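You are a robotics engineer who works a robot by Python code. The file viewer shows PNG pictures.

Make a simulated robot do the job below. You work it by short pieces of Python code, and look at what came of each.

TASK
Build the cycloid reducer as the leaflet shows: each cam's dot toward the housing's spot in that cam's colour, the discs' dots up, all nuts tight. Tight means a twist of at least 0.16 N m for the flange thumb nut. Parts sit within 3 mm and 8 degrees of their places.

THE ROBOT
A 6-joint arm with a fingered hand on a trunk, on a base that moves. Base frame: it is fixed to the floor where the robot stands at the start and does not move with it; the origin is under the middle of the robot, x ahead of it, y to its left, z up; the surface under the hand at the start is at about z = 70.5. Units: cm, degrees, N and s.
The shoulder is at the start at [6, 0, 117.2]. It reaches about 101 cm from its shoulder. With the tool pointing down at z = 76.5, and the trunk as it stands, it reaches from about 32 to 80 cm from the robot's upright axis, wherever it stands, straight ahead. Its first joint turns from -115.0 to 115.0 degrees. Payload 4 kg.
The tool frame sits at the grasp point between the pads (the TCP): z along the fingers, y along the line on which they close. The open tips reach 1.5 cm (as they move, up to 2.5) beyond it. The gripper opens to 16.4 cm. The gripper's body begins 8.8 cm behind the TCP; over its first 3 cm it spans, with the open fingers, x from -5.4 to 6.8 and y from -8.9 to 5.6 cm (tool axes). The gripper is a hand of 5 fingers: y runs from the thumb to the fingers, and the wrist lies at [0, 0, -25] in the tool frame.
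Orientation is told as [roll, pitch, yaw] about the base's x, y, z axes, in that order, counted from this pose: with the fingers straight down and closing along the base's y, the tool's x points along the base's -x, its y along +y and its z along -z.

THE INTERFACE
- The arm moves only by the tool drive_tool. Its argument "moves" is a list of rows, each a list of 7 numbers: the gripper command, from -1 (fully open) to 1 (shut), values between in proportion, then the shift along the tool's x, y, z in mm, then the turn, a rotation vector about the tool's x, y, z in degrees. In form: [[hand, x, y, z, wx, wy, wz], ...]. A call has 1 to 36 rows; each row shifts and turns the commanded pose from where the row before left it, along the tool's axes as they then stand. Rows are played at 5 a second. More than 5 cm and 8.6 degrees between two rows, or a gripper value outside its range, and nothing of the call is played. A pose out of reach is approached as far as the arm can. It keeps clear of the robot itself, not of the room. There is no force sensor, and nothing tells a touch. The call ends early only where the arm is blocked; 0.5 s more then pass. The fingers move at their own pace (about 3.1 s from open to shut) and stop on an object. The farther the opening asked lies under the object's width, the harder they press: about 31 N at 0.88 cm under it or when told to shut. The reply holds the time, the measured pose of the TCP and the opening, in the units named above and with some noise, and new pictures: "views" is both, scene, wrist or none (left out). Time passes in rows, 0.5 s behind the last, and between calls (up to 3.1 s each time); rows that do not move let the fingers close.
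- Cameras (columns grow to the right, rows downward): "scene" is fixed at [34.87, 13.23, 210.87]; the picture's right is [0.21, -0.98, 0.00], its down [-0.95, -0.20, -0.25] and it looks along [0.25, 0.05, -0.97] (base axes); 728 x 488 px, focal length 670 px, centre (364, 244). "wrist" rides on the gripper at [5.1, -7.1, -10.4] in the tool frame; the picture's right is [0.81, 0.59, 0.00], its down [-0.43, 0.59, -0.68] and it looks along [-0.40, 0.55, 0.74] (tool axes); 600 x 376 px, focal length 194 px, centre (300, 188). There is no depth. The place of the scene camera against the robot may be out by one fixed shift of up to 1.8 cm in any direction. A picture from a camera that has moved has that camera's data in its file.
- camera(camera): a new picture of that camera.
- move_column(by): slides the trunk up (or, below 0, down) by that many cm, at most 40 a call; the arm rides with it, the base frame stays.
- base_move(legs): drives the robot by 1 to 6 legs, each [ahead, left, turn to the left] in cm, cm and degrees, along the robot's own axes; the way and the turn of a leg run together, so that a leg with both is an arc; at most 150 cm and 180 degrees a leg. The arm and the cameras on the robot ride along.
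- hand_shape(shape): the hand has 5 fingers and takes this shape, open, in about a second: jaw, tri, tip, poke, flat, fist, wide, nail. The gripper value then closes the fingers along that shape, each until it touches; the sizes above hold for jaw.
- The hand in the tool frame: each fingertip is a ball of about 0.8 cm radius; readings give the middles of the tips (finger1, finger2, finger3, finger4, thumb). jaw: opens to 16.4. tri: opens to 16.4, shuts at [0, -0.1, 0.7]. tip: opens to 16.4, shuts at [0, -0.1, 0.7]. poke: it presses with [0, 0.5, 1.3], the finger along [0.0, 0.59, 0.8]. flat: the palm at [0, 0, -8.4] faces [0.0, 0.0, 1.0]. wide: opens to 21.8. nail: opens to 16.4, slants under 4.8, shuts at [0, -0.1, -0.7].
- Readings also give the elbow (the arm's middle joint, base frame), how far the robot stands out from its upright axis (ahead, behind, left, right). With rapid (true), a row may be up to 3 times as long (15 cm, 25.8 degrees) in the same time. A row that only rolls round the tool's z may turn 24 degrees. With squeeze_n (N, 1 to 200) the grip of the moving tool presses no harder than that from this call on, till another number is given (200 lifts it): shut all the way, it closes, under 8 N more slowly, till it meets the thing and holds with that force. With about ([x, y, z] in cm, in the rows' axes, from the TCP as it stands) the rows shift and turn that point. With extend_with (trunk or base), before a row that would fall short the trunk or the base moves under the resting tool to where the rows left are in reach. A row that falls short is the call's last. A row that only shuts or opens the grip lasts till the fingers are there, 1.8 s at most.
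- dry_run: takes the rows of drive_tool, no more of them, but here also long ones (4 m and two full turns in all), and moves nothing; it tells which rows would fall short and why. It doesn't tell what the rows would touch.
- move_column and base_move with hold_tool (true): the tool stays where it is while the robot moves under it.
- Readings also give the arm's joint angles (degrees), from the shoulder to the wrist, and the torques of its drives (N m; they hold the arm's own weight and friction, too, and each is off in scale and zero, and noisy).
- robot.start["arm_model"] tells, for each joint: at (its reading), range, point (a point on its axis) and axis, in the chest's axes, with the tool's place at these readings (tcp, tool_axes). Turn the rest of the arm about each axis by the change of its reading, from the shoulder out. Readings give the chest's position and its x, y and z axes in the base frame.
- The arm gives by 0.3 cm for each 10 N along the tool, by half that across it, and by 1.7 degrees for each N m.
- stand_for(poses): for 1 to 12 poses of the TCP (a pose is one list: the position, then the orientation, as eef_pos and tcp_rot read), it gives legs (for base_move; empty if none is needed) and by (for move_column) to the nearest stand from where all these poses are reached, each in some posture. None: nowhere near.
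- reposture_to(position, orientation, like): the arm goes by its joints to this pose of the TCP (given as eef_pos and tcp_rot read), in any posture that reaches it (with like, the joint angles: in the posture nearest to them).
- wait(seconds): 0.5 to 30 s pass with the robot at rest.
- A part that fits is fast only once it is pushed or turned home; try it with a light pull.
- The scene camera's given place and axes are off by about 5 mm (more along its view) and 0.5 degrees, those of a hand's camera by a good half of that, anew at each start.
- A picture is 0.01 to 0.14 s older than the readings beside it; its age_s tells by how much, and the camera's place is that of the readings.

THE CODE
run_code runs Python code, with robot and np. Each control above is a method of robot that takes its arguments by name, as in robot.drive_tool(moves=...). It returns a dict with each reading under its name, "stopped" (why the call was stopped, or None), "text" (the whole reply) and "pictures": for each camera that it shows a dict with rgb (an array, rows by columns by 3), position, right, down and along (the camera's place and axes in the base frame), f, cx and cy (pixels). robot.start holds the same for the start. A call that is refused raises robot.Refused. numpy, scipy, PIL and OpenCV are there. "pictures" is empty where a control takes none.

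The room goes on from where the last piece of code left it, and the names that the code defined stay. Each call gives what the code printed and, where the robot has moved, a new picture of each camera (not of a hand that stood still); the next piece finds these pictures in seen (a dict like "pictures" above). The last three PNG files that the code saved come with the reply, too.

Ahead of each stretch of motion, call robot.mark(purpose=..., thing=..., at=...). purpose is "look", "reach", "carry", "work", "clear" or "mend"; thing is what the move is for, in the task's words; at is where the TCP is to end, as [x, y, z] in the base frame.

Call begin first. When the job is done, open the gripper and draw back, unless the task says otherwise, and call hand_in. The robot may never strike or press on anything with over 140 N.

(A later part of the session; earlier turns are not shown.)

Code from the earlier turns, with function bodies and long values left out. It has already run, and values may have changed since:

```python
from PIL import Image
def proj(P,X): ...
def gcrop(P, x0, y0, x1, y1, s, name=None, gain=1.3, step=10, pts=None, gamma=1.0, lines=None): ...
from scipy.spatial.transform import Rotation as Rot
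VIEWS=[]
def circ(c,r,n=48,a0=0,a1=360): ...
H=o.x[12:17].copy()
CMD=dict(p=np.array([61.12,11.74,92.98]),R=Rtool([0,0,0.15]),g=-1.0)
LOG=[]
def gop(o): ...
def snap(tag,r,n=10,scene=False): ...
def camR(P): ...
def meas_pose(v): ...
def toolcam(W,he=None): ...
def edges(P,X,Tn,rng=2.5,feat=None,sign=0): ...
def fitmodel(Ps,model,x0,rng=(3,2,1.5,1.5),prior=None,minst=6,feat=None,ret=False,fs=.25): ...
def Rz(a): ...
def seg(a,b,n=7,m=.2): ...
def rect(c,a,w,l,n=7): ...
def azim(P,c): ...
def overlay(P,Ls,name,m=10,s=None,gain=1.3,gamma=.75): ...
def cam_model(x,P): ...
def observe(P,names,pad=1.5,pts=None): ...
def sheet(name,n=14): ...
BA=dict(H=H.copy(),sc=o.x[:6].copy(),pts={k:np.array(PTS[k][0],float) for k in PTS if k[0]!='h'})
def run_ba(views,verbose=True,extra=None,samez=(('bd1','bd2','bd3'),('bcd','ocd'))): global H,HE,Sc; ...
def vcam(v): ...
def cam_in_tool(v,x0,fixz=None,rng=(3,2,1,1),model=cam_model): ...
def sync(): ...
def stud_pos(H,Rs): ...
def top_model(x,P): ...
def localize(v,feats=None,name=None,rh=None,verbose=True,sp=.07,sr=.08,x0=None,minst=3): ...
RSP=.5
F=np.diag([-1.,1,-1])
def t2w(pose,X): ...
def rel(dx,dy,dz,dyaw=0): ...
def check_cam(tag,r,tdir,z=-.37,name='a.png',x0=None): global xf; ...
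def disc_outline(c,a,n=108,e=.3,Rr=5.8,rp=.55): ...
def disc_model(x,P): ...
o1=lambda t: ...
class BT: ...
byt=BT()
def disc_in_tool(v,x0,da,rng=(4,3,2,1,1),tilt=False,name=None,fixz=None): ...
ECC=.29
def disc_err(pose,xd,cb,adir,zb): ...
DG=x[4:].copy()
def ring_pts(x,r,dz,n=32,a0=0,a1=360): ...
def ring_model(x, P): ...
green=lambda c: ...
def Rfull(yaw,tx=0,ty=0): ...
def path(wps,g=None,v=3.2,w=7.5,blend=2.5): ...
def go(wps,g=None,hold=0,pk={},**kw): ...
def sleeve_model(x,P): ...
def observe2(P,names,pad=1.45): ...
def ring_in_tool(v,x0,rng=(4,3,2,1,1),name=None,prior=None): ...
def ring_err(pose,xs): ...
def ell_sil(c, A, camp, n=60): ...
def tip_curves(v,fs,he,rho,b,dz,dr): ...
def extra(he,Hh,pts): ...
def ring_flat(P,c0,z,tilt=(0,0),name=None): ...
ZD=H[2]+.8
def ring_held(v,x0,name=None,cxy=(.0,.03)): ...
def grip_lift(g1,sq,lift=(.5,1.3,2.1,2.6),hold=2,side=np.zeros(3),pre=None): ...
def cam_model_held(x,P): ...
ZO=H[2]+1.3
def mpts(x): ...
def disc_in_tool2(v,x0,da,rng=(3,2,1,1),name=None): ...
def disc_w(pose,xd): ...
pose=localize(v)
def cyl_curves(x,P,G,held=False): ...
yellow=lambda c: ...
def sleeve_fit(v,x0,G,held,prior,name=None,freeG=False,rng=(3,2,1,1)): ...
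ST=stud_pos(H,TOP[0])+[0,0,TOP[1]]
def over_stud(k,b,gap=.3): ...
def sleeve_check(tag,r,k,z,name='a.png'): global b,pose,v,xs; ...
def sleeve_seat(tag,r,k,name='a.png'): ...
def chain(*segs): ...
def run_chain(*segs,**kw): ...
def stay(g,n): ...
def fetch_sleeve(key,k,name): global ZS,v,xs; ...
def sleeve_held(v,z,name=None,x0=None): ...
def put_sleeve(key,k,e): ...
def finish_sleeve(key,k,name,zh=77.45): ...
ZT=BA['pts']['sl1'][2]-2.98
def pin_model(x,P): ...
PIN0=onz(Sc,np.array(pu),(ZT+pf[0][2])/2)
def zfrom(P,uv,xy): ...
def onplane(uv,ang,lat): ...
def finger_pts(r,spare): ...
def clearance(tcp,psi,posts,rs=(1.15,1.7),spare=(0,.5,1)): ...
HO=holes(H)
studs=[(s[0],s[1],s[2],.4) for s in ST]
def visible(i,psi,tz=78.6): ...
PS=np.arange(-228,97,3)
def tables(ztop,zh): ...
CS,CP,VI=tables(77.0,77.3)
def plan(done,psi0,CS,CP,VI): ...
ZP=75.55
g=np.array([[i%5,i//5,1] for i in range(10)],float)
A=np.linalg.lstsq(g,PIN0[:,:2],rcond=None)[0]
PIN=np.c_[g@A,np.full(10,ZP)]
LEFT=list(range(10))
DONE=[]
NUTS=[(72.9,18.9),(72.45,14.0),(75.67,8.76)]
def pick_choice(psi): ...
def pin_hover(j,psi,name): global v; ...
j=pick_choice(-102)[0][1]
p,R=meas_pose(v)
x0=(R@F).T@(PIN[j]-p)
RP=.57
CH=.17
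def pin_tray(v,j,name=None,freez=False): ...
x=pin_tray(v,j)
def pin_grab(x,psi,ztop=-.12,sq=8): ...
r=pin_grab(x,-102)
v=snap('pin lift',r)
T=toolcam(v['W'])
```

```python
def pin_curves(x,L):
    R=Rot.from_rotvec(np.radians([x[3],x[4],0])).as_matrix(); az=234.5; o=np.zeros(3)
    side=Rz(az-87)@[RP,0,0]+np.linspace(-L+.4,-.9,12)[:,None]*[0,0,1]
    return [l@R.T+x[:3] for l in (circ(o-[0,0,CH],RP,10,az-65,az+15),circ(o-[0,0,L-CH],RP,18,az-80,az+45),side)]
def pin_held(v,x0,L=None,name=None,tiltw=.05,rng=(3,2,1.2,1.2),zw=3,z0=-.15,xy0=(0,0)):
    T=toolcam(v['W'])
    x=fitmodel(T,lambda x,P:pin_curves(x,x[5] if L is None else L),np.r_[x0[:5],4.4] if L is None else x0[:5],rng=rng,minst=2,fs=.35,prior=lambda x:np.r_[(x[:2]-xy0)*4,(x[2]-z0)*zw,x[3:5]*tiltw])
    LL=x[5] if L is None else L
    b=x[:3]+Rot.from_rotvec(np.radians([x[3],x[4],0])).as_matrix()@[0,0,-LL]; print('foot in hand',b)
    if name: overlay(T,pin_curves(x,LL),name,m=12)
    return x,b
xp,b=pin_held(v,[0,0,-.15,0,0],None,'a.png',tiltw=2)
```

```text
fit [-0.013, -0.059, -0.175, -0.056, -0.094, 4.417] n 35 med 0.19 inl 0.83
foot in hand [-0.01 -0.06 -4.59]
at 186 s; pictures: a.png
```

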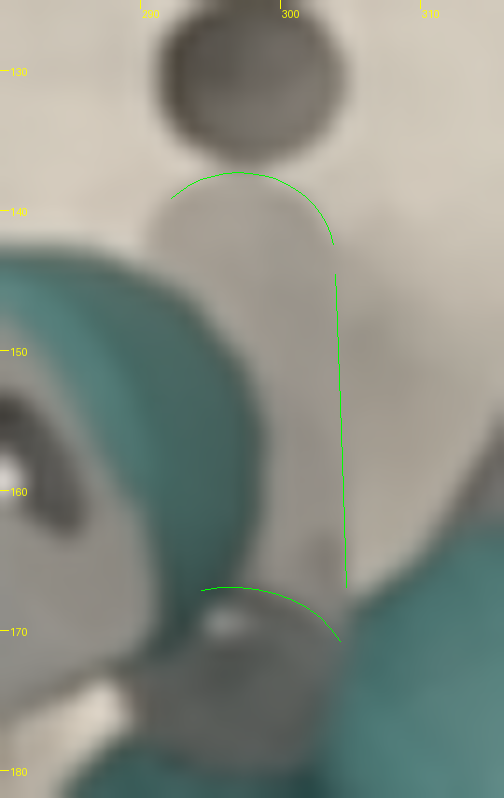

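```python
LP=4.42; OFF=np.array([-.11,-.22,.1])
def feats_now():
    return [(HO[i],.6) for i in range(10) if i not in DONE]+[(BA['pts']['ospot'],RSP),(BA['pts']['bspot'],RSP)]
def over_hole(i,b,psi,gap=2.55):
    t=HO[i]+[0,0,gap]-Rz(psi)@b-OFF
    a=CMD['p'][:2]; u=t[:2]-a; q=a+u*np.linspace(0,1,60)[:,None]
    near=min(np.hypot(*(q-s[:2]).T).min() for s in ST); near2=min([np.hypot(*(q[:-3]-HO[k][:2]).T).min() for k in DONE]+[9])
    z=84.3 if near<2.4 else (82.4 if near2<2.4 else 81.4)
    return go([rel(0,0,z-CMD['p'][2]),(t[0],t[1],z,psi),(*t,psi)],hold=1,pk=dict(v=2.8,blend=1.0))
def pin_check(tag,r,i,name='a.png',refit=True):
    global xp,b,pose,v
    v=snap(tag,r); pose=localize(v,feats_now())
    if refit: xp,b=pin_held(v,xp,LP,z0=ZH,xy0=XYH,rng=(2,1.2,1.2))
    e=t2w(pose,b)-HO[i]; print('foot - hole',e)
    T=toolcam(v['W']); P=vcam(v); I=Image.new('RGB',(1300,850))
    I.paste(gcrop(T,267,105,327,190,10,None,1.6,gamma=.6,lines=[proj(T,l) for l in pin_curves(xp,LP)]+[proj(P,circ(HO[i],.6,30,0,359))]),(0,0)); I.paste(gcrop(T,267,105,327,190,10,None,1.6,gamma=.6),(620,0)); I.save(name); return e
ZH,XYH=xp[2],xp[:2].copy()
robot.mark(purpose='carry',thing='pin 1',at=[HO[1][0],HO[1][1],77.3])
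r=over_hole(1,b,-102); e=pin_check('pin over',r,1)
```

```text
t 188.7 cmd [56.24 19.61 80.71] [   0.    0. -102.] err [-0.26 -0.03  0.24] rot [-0.3, -0.3, -102.2] open 0.93 tq [1.69, -18.96, 0.09, -6.35, 0.11, 0.04, 0.06] chz 108.09
loc pin over d [ 0.03 -0.11  0.   -0.03  0.02  0.04  0.02] used [ 0  1  9 10] pos [56.13 19.41 80.93] rot [  -0.34   -0.31 -102.04] off [-0.11 -0.2   0.22]
fit [-0.071, 0.0, -0.083, -2.104, 0.057] n 44 med 0.19 inl 0.91
foot in hand [-0.08 -0.16 -4.5 ]
foot - hole [-0.12  0.09  2.77]
at 189 s; pictures: scene, wrist, a.png
```

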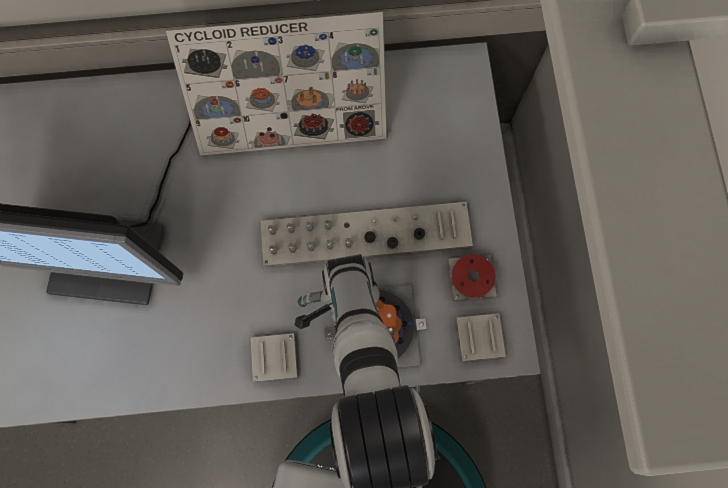

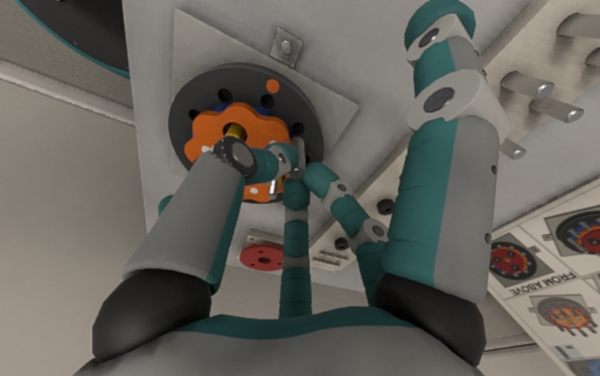

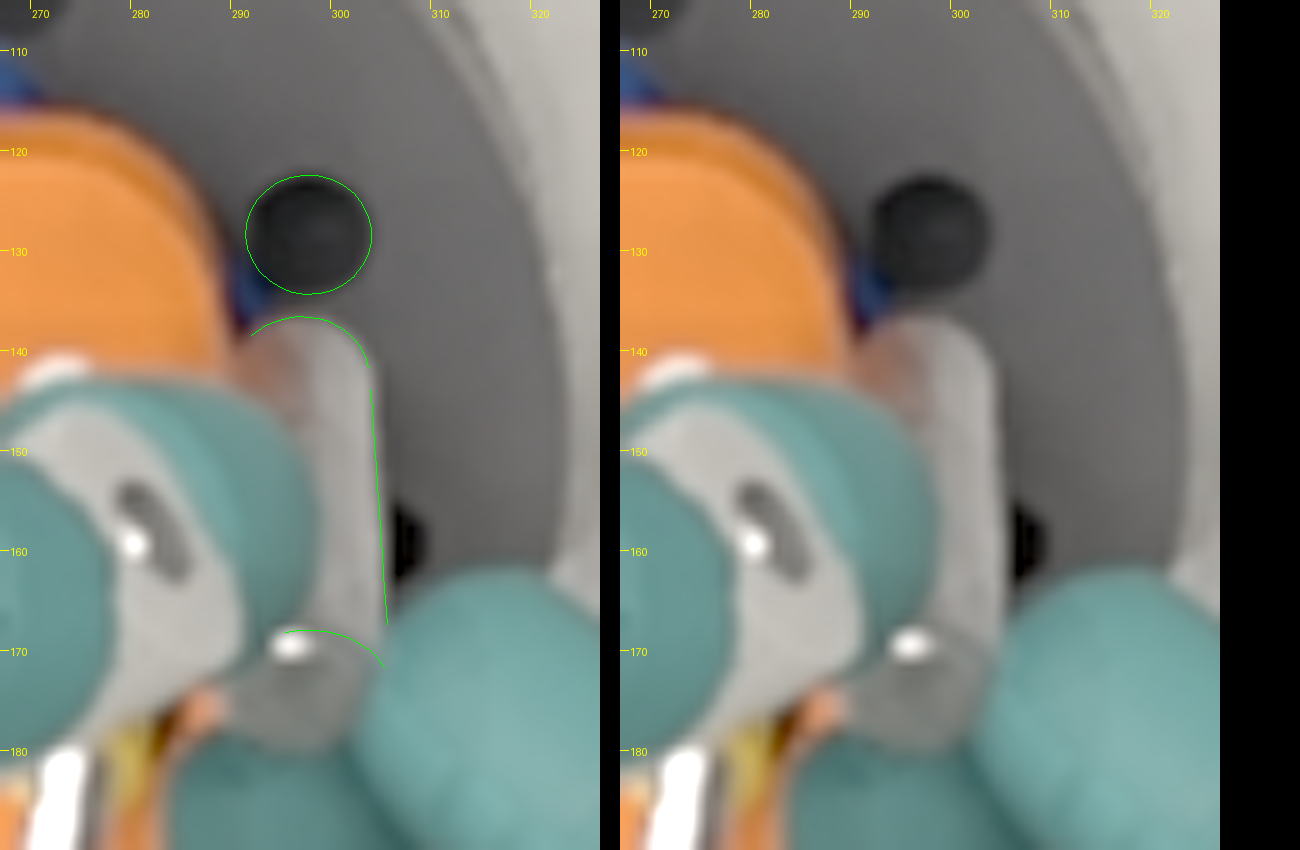

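```python
def foot_curves(f,top,rb):
    az=234.5; ax=top-np.r_[f,top[2]-LP]; ax/=np.linalg.norm(ax); f3=np.r_[f,top[2]-LP]
    return [circ(f3+ax*CH,RP+rb,20,az-85,az+40),f3+Rz(az-87)@[RP+rb,0,0]+np.linspace(.4,1.8,8)[:,None]*ax]
def foot_fit(v,f0,top,rb):
    f=fitmodel(toolcam(v['W']),lambda x,P:foot_curves(x,top,rb),f0[:2],rng=(2,1.2,1.2),minst=2,fs=.35,prior=lambda x:(x-f0[:2])*1.5,ret=True); return np.r_[f,top[2]-LP]
def pin_check(tag,r,i,name='a.png',refit=True):
    global b,pose,v
    v=snap(tag,r); pose=localize(v,feats_now())
    if refit: b=foot_fit(v,b,TOPH,.02)
    e=t2w(pose,b)-HO[i]; print('foot in hand',b,'foot - hole',e)
    T=toolcam(v['W']); P=vcam(v); I=Image.new('RGB',(1000,680))
    I.paste(gcrop(T,267,105,327,190,8,None,1.6,gamma=.6,lines=[proj(T,l) for l in foot_curves(b[:2],TOPH,0)]+[proj(P,circ(HO[i],.6,30,0,359))]),(0,0)); I.paste(gcrop(T,267,105,327,190,8,None,1.6,gamma=.6),(500,0)); I.save(name); return e
TOPH=np.r_[XYH,ZH]
print(foot_fit(byt['pin lift'],np.zeros(2),TOPH,-.02)); b=foot_fit(v,np.zeros(2),TOPH,.02); e=t2w(pose,b)-HO[1]; print(b,e)
r=go([rel(-e[0],-e[1],-.2),rel(-e[0],-e[1],.2-e[2])],hold=1,pk=dict(v=.7,blend=.1)); e=pin_check('pin at',r,1)
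```

```text
[-0.02 -0.09 -4.59]
[-0.03 -0.1  -4.59] [-0.06  0.03  2.67]
t 190.3 cmd [56.31 19.58 78.23] [   0.    0. -102.] err [-0.12 -0.19  0.13] rot [-0.1, -0.2, -102.2] open 0.91 tq [2.29, -18.14, 0.01, -4.92, 0.05, -0.06, 0.05] chz 108.1
loc pin at d [ 0.09 -0.03  0.08 -0.01  0.01  0.    0.02] used [ 0  9 10] pos [56.32 19.33 78.38] rot [  -0.08   -0.25 -102.11] off [ 0.01 -0.24  0.14]
foot in hand [-0.06 -0.12 -4.59] foot - hole [ 0.13 -0.    0.12]
at 190 s; pictures: scene, wrist, a.png
```

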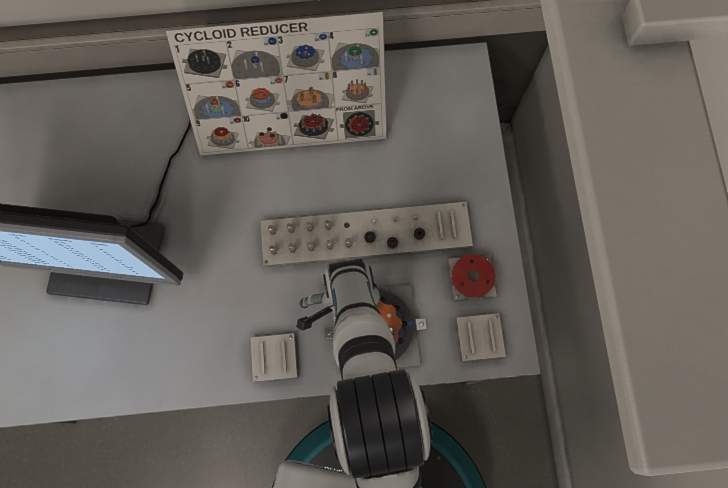

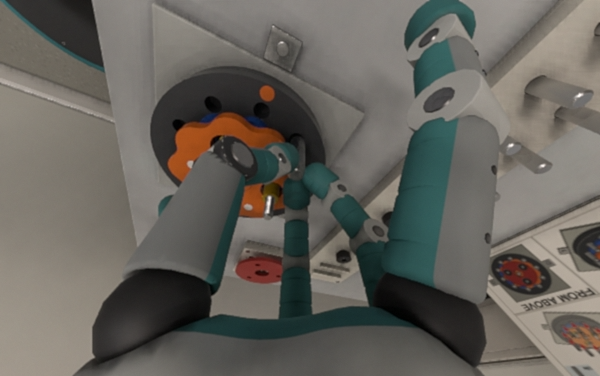

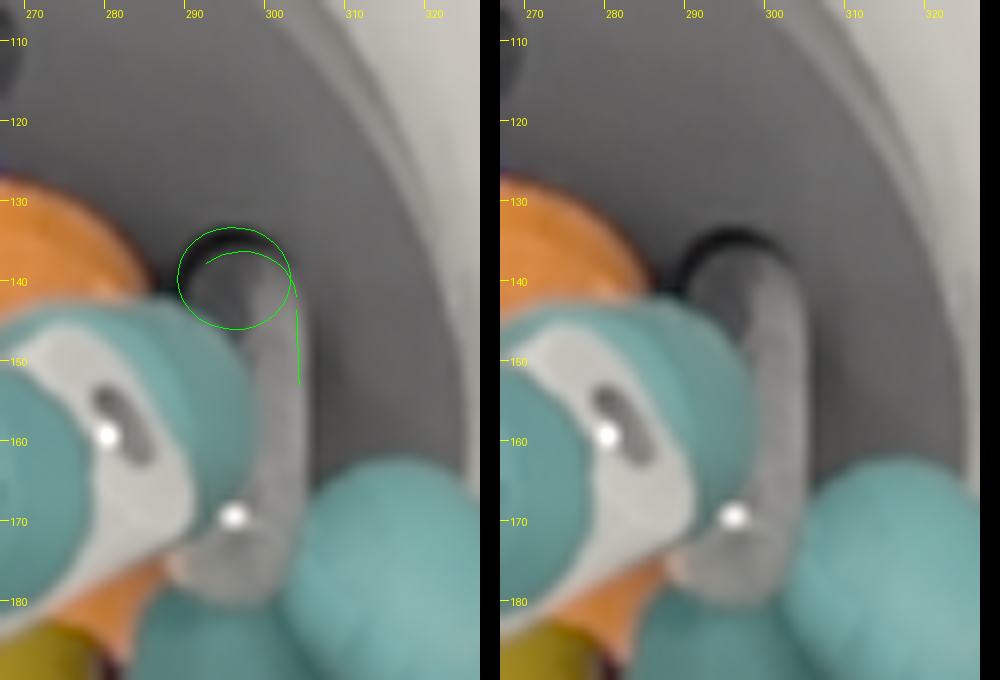

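```python
import inspect
from PIL import Image
W=robot.camera(camera='wrist')['pictures']['wrist']; Image.fromarray(W['rgb']).resize((1200,752),Image.LANCZOS).save('w.png')
S=robot.camera(camera='scene')['pictures']['scene']; Image.fromarray(S['rgb']).resize((1456,976),Image.LANCZOS).save('s.png')
```

```text
at 190 s; pictures: w.png, s.png
```

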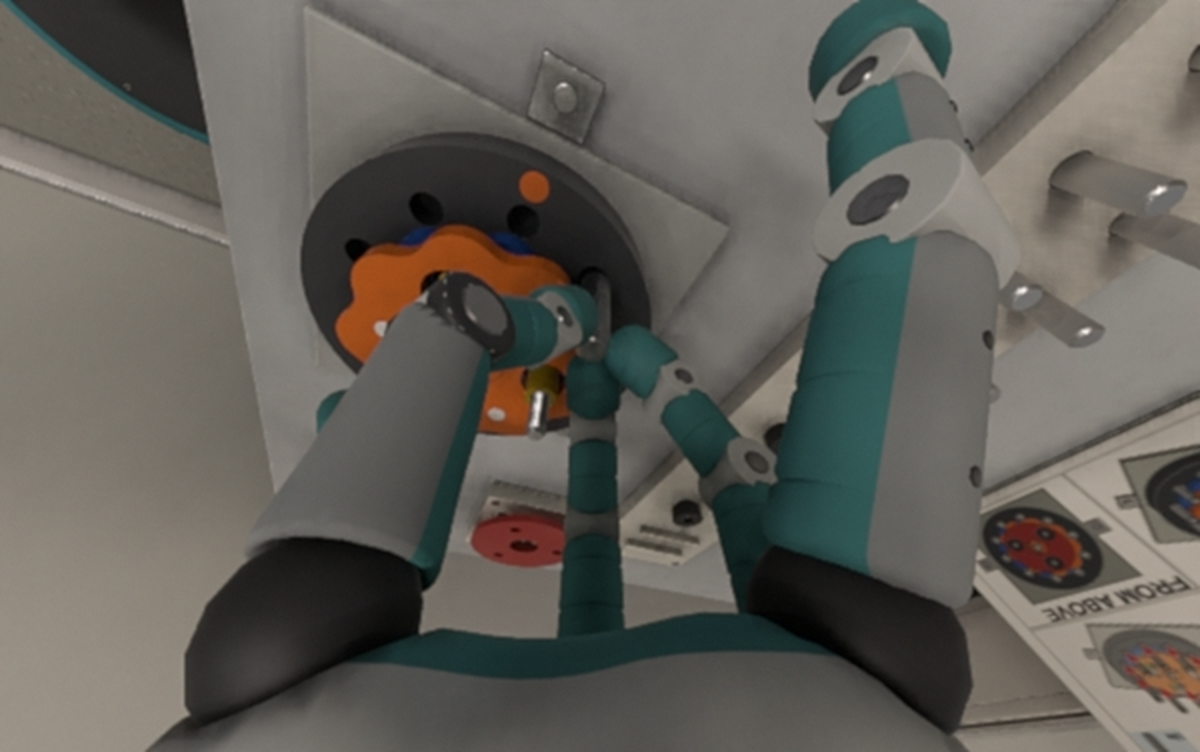

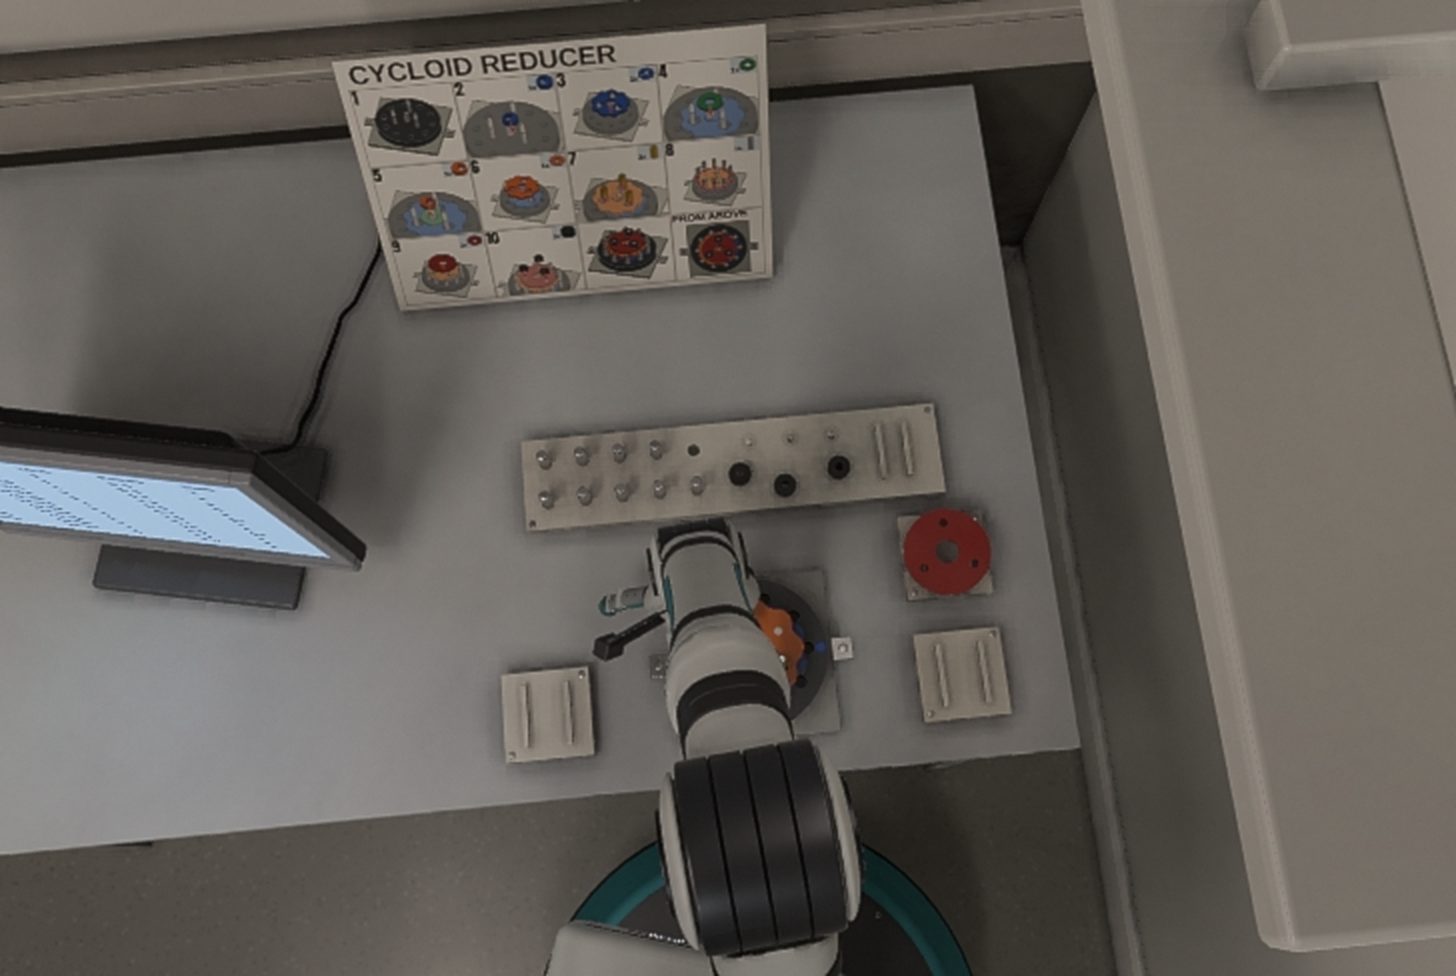

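```python
robot.mark(purpose='carry',thing='ring pin 1',at=[HO[1][0],HO[1][1],77.35])
r=go([rel(-.11,0,0),rel(-.11,0,-.6)],hold=1,pk=dict(v=.4,blend=.05))
e=pin_check('pin1 enter',r,1)
```

```text
t 191.3 cmd [56.2  19.58 77.63] [   0.    0. -102.] err [-0.14 -0.33  0.12] rot [-0.1, -0.2, -102.2] open 0.93 tq [1.87, -16.76, 0.13, -4.5, -0.03, -0.22, -0.01] chz 108.1
loc pin1 enter d [ 0.02  0.02  0.08 -0.01  0.02  0.02  0.02] used [ 0  9 10] pos [56.17 19.29 77.88] rot [  -0.09   -0.2  -102.14] off [-0.03 -0.29  0.25]
foot in hand [-0.07 -0.04 -4.59] foot - hole [ 0.06 -0.05 -0.38]
at 191 s; pictures: scene, wrist, a.png
```

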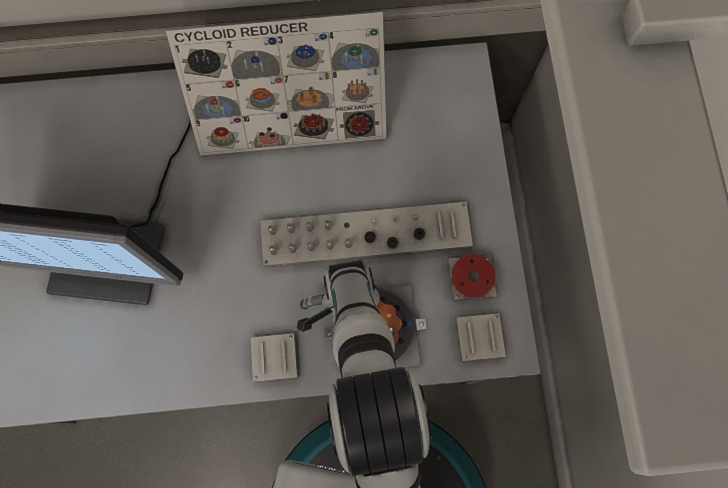

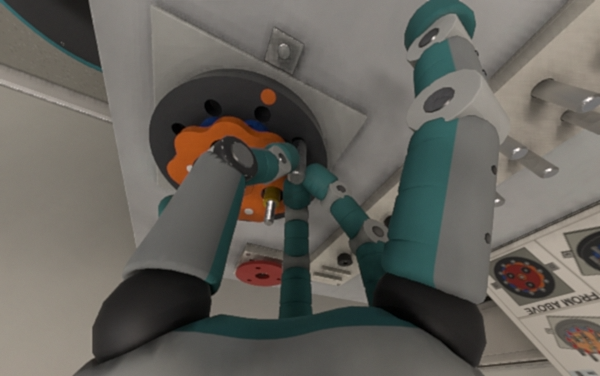

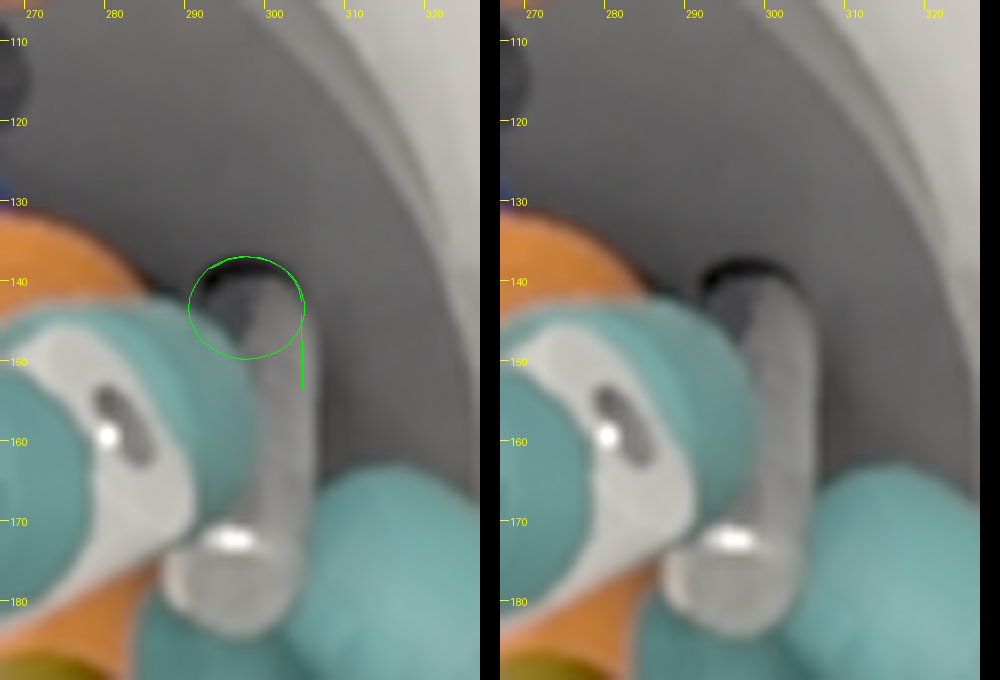

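```python
print([w['tag'] for w in VIEWS[-6:]])
I=Image.new('RGB',(1440,700))
for k,w in enumerate(VIEWS[-3:]):
    T=toolcam(w['W']); I.paste(gcrop(T,267,115,327,200,8,None,1.6,gamma=.6),(480*k,0))
    xp,bb=pin_held(w,np.r_[TOPH,0,0],LP)
    print(w['tag'],w['r']['joint torques'],w['r']['fingertips'])
I.save('a.png')
```

```text
['sl3 released', 'pin0 hover', 'pin lift', 'pin over', 'pin at', 'pin1 enter']
fit [-0.059, 0.019, -0.113, -2.194, 0.107] n 44 med 0.18 inl 0.91
foot in hand [-0.07 -0.15 -4.53]
pin over [1.69, -18.96, 0.09, -6.35, 0.11, 0.04, 0.06] [[8.9, -2.85, 0.49], [0.73, 0.89, 0.7], [-0.65, 0.94, 0.58], [-9.4, -3.06, 0.29], [0.01, -1.23, 0.53]]
fit [-0.033, 0.022, -0.105, -2.71, 1.029] n 41 med 0.18 inl 0.83
foot in hand [-0.11 -0.19 -4.52]
pin at [2.29, -18.14, 0.01, -4.92, 0.05, -0.06, 0.05] [[8.9, -2.85, 0.49], [0.73, 0.95, 0.66], [-0.75, 0.92, 0.62], [-9.4, -3.06, 0.29], [0.01, -1.23, 0.53]]
fit [-0.1, 0.01, -0.133, -0.508, 0.779] n 36 med 0.19 inl 0.81
foot in hand [-0.16 -0.03 -4.55]
pin1 enter [1.87, -16.76, 0.13, -4.5, -0.03, -0.22, -0.01] [[8.9, -2.85, 0.49], [0.67, 0.96, 0.57], [-0.6, 0.89, 0.55], [-9.4, -3.06, 0.29], [0.01, -1.23, 0.53]]
at 191 s; pictures: a.png
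```

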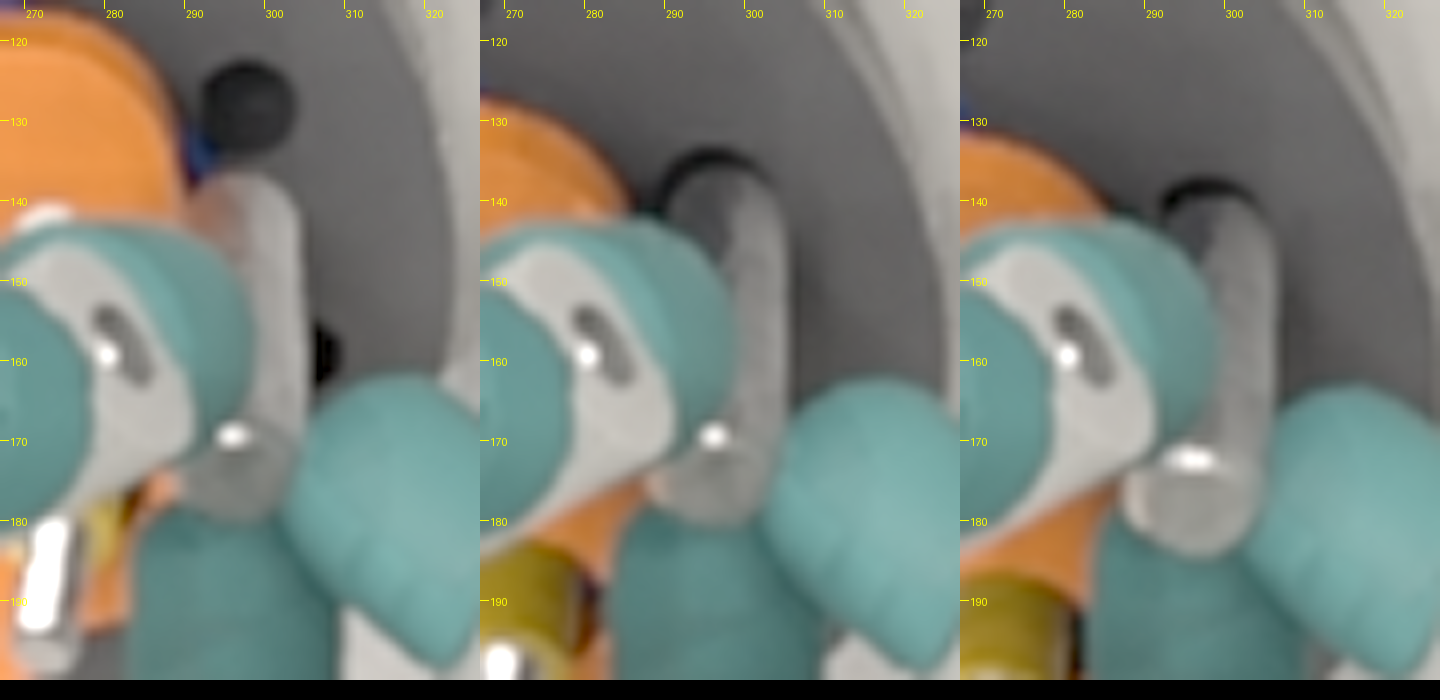

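```python
def pin_model(x,L=None):
    L=LP if L is None else L
    top=x[:3]; f=np.r_[x[3:5],x[2]-L]; ax=(top-f)/np.linalg.norm(top-f); az=234.5
    return [circ(top-ax*CH*.6,RP-.02,16,az+100,az+270), circ(f+ax*CH,RP,16,az-70,az+70), f+Rz(az-87)@[RP,0,0]+np.linspace(.5,2.6,12)[:,None]*ax]
I=Image.new('RGB',(1500,900))
for k,w in enumerate(VIEWS[-3:]):
    T=toolcam(w['W']); x0=np.r_[TOPH+[0,0,.37*(k==2)],-.1,-.08]
    x=fitmodel(T,lambda x,P:pin_model(x),x0,rng=(2,1.5,1.2),minst=2,fs=.35,prior=lambda x:(x[:2]-TOPH[:2])*20)
    P=vcam(w); 
    h=fitmodel(P,lambda x,P:[circ([x[0],x[1],HO[1][2]],.6,20,*( (0,359) if k==0 else (234.5-102-70,234.5-102+70)))],HO[1][:2],rng=(2,1.5,1),minst=2)
    f=t2w(w['pose'],np.r_[x[3:5],x[2]-LP]); print(w['tag'],'foot',f,'foot-hole',f-np.r_[h,HO[1][2]],'hole-HO',h-HO[1][:2])
    I.paste(gcrop(T,277,115,317,190,12,None,1.6,gamma=.6,lines=[proj(T,l) for l in pin_model(x)]+[proj(P,circ(np.r_[h,HO[1][2]],.6,30,0,359))]),(500*k,0))
I.save('a.png')
```

```text
fit [-0.019, -0.056, -0.23, -0.04, -0.067] n 44 med 0.19 inl 0.84
fit [56.087, 19.411] n 17 med 0.11 inl 0.94
pin over foot [56.04 19.44 76.28] foot-hole [-0.05  0.03  2.62] hole-HO [0.01 0.01]
fit [-0.007, -0.068, -0.147, -0.105, -0.142] n 45 med 0.27 inl 0.62
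fit [56.061, 19.432] n 19 med 0.07 inl 0.95
pin at foot [56.19 19.45 73.81] foot-hole [0.13 0.01 0.15] hole-HO [-0.01  0.03]
fit [-0.015, -0.061, 0.232, -0.183, 0.064] n 42 med 0.27 inl 0.76
fit [56.083, 19.443] n 18 med 0.13 inl 1.0
pin1 enter foot [56.26 19.44 73.69] foot-hole [ 0.17 -0.01  0.03] hole-HO [0.01 0.04]
at 191 s; pictures: a.png
```

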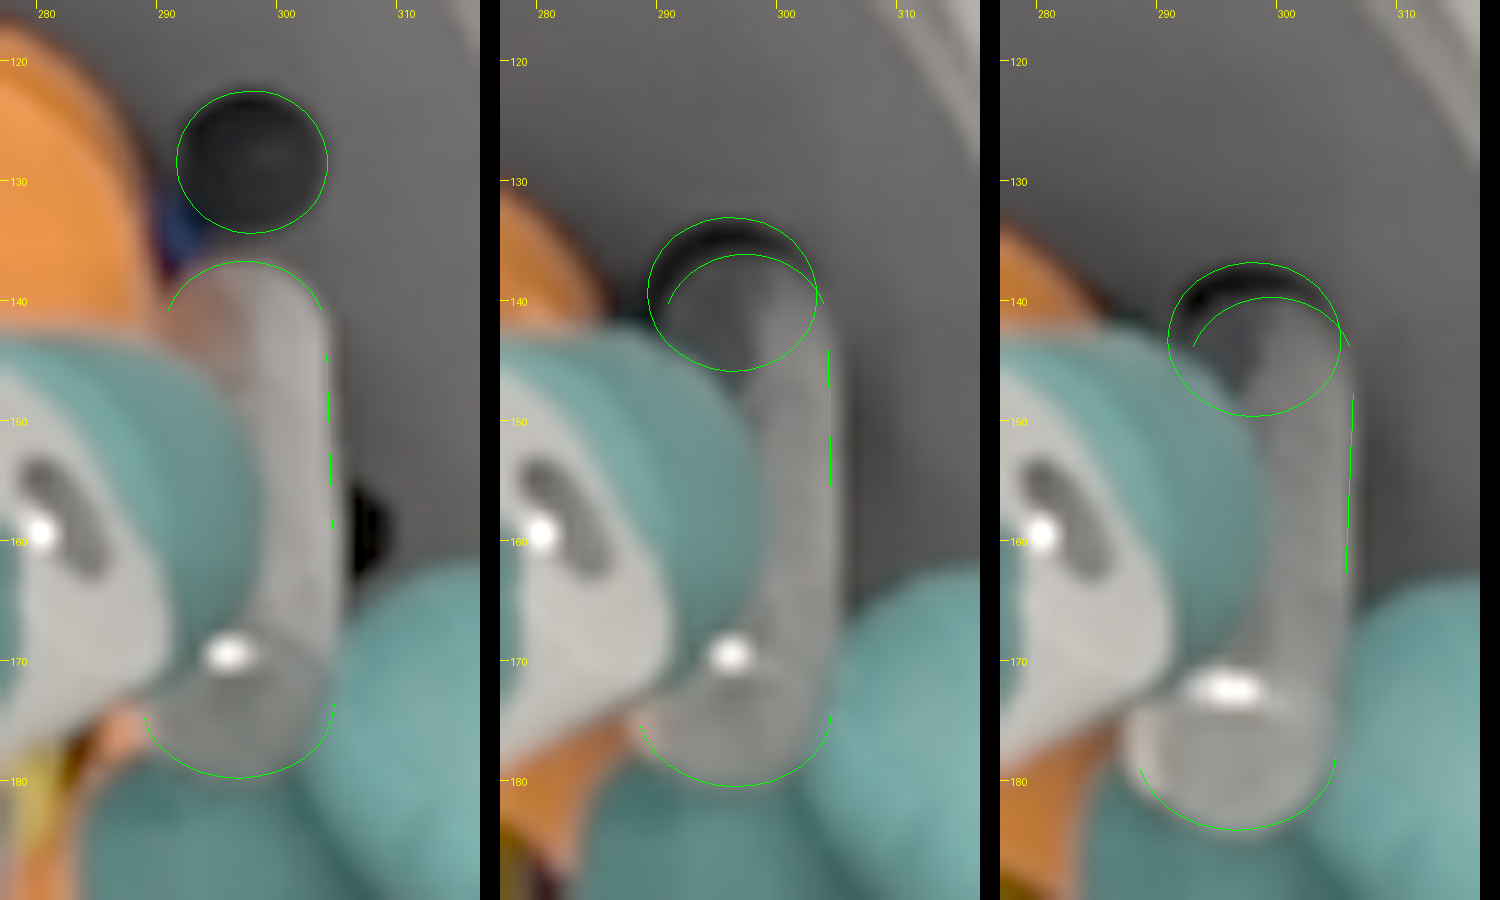

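```python
import types
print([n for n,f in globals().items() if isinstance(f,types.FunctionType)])
print([w['tag'] for w in VIEWS])
print([ (l['cmd'].round(2).tolist(), l['r']['eef_pos']) for l in LOG[-4:]])
for w in VIEWS[-3:]: print(w['tag'],w['pose'][0],w['cp'])
```

```text
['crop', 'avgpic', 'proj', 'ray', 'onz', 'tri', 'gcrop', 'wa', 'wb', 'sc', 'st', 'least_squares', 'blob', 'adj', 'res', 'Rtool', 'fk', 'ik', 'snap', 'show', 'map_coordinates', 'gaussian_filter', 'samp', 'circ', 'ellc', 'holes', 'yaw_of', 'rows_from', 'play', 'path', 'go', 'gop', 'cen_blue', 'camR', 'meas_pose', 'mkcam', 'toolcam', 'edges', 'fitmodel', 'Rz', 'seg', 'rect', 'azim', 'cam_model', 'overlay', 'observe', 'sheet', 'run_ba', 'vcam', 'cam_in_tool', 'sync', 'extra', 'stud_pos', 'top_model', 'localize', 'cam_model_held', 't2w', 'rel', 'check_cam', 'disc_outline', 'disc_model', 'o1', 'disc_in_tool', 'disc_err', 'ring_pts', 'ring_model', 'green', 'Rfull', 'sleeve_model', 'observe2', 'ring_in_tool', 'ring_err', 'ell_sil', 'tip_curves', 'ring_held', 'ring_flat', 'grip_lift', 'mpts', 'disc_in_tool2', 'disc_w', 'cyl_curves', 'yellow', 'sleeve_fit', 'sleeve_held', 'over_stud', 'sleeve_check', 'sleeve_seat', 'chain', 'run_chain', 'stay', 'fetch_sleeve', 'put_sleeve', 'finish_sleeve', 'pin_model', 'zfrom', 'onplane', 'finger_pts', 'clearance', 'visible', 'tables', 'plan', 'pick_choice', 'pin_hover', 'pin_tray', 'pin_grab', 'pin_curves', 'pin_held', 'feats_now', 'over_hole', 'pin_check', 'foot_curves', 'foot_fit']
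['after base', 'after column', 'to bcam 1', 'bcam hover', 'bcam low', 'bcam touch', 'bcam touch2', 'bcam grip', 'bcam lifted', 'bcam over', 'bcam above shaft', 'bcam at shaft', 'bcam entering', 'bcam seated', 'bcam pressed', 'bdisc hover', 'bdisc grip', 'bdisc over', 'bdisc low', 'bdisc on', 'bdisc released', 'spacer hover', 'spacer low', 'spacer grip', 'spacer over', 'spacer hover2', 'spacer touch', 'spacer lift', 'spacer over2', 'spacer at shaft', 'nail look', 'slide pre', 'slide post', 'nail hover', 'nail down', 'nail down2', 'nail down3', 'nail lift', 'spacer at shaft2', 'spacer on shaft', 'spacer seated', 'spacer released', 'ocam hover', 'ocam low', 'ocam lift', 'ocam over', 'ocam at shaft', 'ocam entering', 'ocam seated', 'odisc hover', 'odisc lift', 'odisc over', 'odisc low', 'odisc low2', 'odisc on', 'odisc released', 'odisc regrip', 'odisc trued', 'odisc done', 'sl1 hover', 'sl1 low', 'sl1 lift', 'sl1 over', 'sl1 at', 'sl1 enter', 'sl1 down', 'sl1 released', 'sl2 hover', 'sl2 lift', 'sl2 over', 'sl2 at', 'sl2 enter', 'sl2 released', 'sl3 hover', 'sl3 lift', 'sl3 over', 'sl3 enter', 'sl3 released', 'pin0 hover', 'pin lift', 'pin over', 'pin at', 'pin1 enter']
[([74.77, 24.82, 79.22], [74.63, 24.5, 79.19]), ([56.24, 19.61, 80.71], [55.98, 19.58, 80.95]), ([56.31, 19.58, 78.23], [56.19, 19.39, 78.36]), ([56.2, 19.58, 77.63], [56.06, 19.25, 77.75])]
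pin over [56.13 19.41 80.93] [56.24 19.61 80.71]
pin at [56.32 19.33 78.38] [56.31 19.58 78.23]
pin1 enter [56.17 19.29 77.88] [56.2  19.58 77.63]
at 191 s; pictures: none, as the robot has not moved
```

```python
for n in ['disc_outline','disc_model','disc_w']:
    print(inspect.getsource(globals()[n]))
print([ (n,globals()[n]) for n in ['ODX','ODA','DP','BDX','BDA'] if n in globals()])
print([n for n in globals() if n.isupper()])
w=byt['pin over'] if 'pin over' in byt else VIEWS[-3]
w=VIEWS[-3]
gcrop(w['W'],170,70,340,230,6,'a.png',1.6,gamma=.6)
w=[x for x in VIEWS if x['tag']=='pin0 hover'][0]
print('S' in w,[x['tag'] for x in VIEWS if 'S' in x])
```

```text
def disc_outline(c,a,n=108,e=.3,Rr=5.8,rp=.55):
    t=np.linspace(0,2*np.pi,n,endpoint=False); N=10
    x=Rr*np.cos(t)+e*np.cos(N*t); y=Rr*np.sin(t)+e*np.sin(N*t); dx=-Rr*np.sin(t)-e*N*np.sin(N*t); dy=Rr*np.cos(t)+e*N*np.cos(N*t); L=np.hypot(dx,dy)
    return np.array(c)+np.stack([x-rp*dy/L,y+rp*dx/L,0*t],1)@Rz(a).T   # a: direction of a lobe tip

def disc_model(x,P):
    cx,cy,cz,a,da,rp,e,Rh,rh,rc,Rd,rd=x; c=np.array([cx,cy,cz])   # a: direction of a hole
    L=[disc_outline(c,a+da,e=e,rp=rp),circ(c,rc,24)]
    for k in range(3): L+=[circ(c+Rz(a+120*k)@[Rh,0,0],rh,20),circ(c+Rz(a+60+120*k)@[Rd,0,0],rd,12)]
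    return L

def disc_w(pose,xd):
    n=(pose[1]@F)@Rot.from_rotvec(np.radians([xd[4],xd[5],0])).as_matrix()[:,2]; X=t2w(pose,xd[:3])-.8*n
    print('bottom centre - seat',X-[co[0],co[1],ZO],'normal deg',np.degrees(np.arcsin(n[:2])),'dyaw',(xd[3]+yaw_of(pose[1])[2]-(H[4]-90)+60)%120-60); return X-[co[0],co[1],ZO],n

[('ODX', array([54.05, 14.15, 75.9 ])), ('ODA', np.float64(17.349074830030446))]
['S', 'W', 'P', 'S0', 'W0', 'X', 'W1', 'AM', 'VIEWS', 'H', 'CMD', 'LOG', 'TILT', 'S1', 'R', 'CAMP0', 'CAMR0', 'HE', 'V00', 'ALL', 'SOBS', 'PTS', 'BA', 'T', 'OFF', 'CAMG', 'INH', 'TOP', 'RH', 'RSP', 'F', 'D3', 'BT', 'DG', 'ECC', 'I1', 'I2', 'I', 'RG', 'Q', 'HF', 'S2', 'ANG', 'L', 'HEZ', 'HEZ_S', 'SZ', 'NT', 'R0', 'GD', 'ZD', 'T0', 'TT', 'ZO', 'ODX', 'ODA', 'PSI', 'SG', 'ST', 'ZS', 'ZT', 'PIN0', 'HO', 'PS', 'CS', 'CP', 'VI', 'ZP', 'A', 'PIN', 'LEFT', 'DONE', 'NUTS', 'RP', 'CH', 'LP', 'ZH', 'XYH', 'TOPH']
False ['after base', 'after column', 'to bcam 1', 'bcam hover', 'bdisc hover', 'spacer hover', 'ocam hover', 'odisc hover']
at 191 s; pictures: a.png
```

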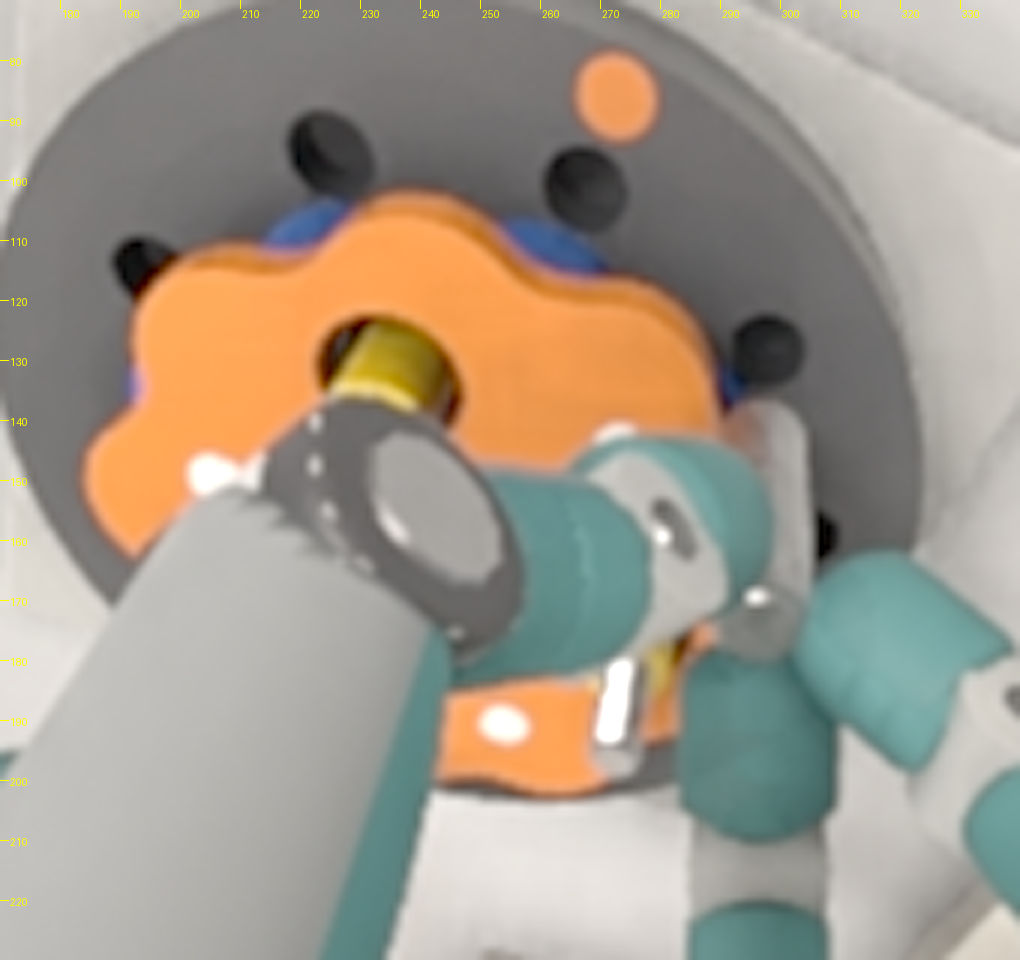

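```python
print(DG,ECC,ZD,ZO,RP,CH,LP,H)
w=VIEWS[-3]; P=vcam(w)
def omod(x,P): 
    O=disc_outline([x[0],x[1],75.9],x[2]+DG[0],216,e=DG[2],rp=x[3]); return [O]
x=fitmodel(P,omod,[54.05,14.15,17.35,DG[1]],rng=(2,1.5,1,1),minst=5,feat=None)
overlay(P,omod(x,P),'a.png')
O=omod(x,P)[0]
print('orange gaps',[round(np.hypot(*(O[:,:2]-h[:2]).T).min(),2) for h in HO])
cb=2*H[:2]-x[:2]
for aa in (17.2,):
    B=disc_outline([*(H[:2]+.3*Rz(H[4]+180)[:2,0]),75],aa+DG[0]+0,216,e=DG[2],rp=x[3]); print('blue gaps',[round(np.hypot(*(B[:,:2]-h[:2]).T).min(),2) for h in HO])
```

```text
[10.    0.68  0.29  3.1   1.04  1.33  3.57  0.41] 0.29 74.4638999427005 74.9638999427005 0.57 0.17 4.42 [ 54.21  13.92  73.66   5.79 107.22]
fit [54.149, 14.142, 18.309, 0.592] n 47 med 0.22 inl 0.83
orange gaps [np.float64(0.11), np.float64(0.12), np.float64(0.27), np.float64(0.49), np.float64(0.77), np.float64(1.05), np.float64(0.88), np.float64(0.58), np.float64(0.33), np.float64(0.15)]
blue gaps [np.float64(0.59), np.float64(0.6), np.float64(0.59), np.float64(0.59), np.float64(0.58), np.float64(0.57), np.float64(0.58), np.float64(0.59), np.float64(0.59), np.float64(0.6)]
at 191 s; pictures: a.png
```

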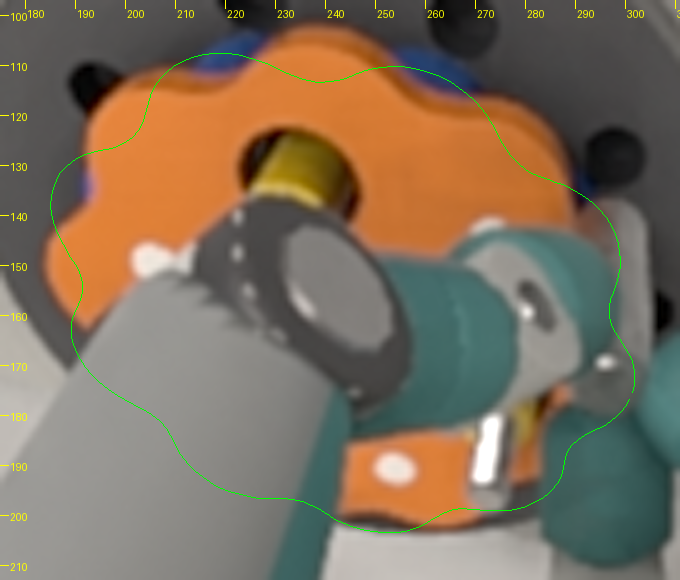

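```python
def omod(x,P): 
    O=disc_outline([x[0],x[1],75.9],x[2]-DG[0],216,e=DG[2],rp=x[3]); return [O[75:150]] if 0 else [O]
x=fitmodel(P,omod,[54.05,14.15,17.35,DG[1]],rng=(1.5,1,1),minst=5,feat=None)
overlay(P,omod(x,P),'a.png')
for xx in (x,[54.05,14.15,17.35,DG[1]]):
    O=omod(xx,P)[0]
    print('orange gaps',[round(float(np.hypot(*(O[:,:2]-h[:2]).T).min()),2) for h in HO])
```

```text
fit [54.063, 14.143, 17.301, 0.654] n 126 med 0.15 inl 0.87
orange gaps [0.67, 0.73, 0.72, 0.69, 0.65, 0.61, 0.59, 0.56, 0.56, 0.59]
orange gaps [0.69, 0.76, 0.76, 0.73, 0.69, 0.65, 0.61, 0.59, 0.58, 0.6]
at 191 s; pictures: a.png
```

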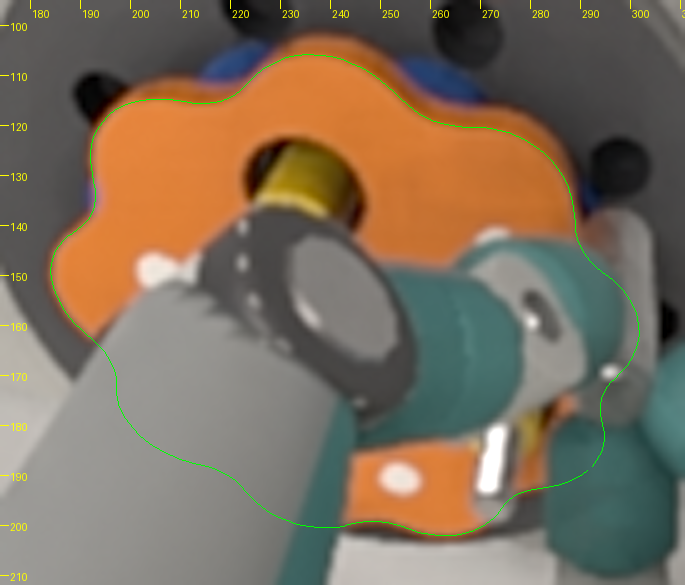

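```python
for w in VIEWS: byt[w['tag']]=w
tags=['sl1 over','sl2 over','sl3 over','sl3 released','pin over','pin at','odisc done']
I=Image.new('RGB',(1600,900))
for k,t in enumerate(tags):
    w=byt[t]
    if 'pose' not in w: localize(w)
    P=vcam(w)
    Bt=disc_outline([*(H[:2]+.3*Rz(H[4]+180)[:2,0]),74.46],17.2+10,216,e=.3,rp=.655); Bb=Bt-[0,0,.8]
    uv=proj(P,circ(H[:3],6.5)); x0,y0=np.maximum(uv.min(0),0).astype(int); x1,y1=uv.max(0).astype(int)
    im=gcrop(P,x0,y0,x1,y1,3,None,1.6,gamma=.6,lines=[proj(P,Bt),proj(P,Bb)]); I.paste(im.crop((0,0,400,450)),(400*(k%4),450*(k//4)))
I.save('a.png')
```

```text
Traceback (most recent call last):
  File "code116", line 1, in <module>
    for w in VIEWS: byt[w['tag']]=w
                    ~~~^^^^^^^^^^
TypeError: 'BT' object does not support item assignment
at 191 s; pictures: none, as the robot has not moved
```

```python
tags=['sl1 over','sl2 over','sl3 over','sl3 released','pin over','pin at','odisc done']
I=Image.new('RGB',(1800,1000))
for k,t in enumerate(tags):
    w=byt[t]
    if 'pose' not in w: localize(w)
    P=vcam(w)
    Bt=disc_outline([*(H[:2]+.3*Rz(H[4]+180)[:2,0]),74.46],17.2+10,216,e=.3,rp=.655); Bb=Bt-[0,0,.8]
    uv=proj(P,circ(H[:3],6.5)); x0,y0=np.maximum(uv.min(0),0).astype(int); x1,y1=uv.max(0).astype(int)
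    im=gcrop(P,x0,y0,x1,y1,3,None,1.6,gamma=.6,lines=[proj(P,Bt),proj(P,Bb)]); I.paste(im.crop((0,0,450,500)),(450*(k%4),500*(k//4)))
I.save('a.png')
```

```text
at 191 s; pictures: a.png
```

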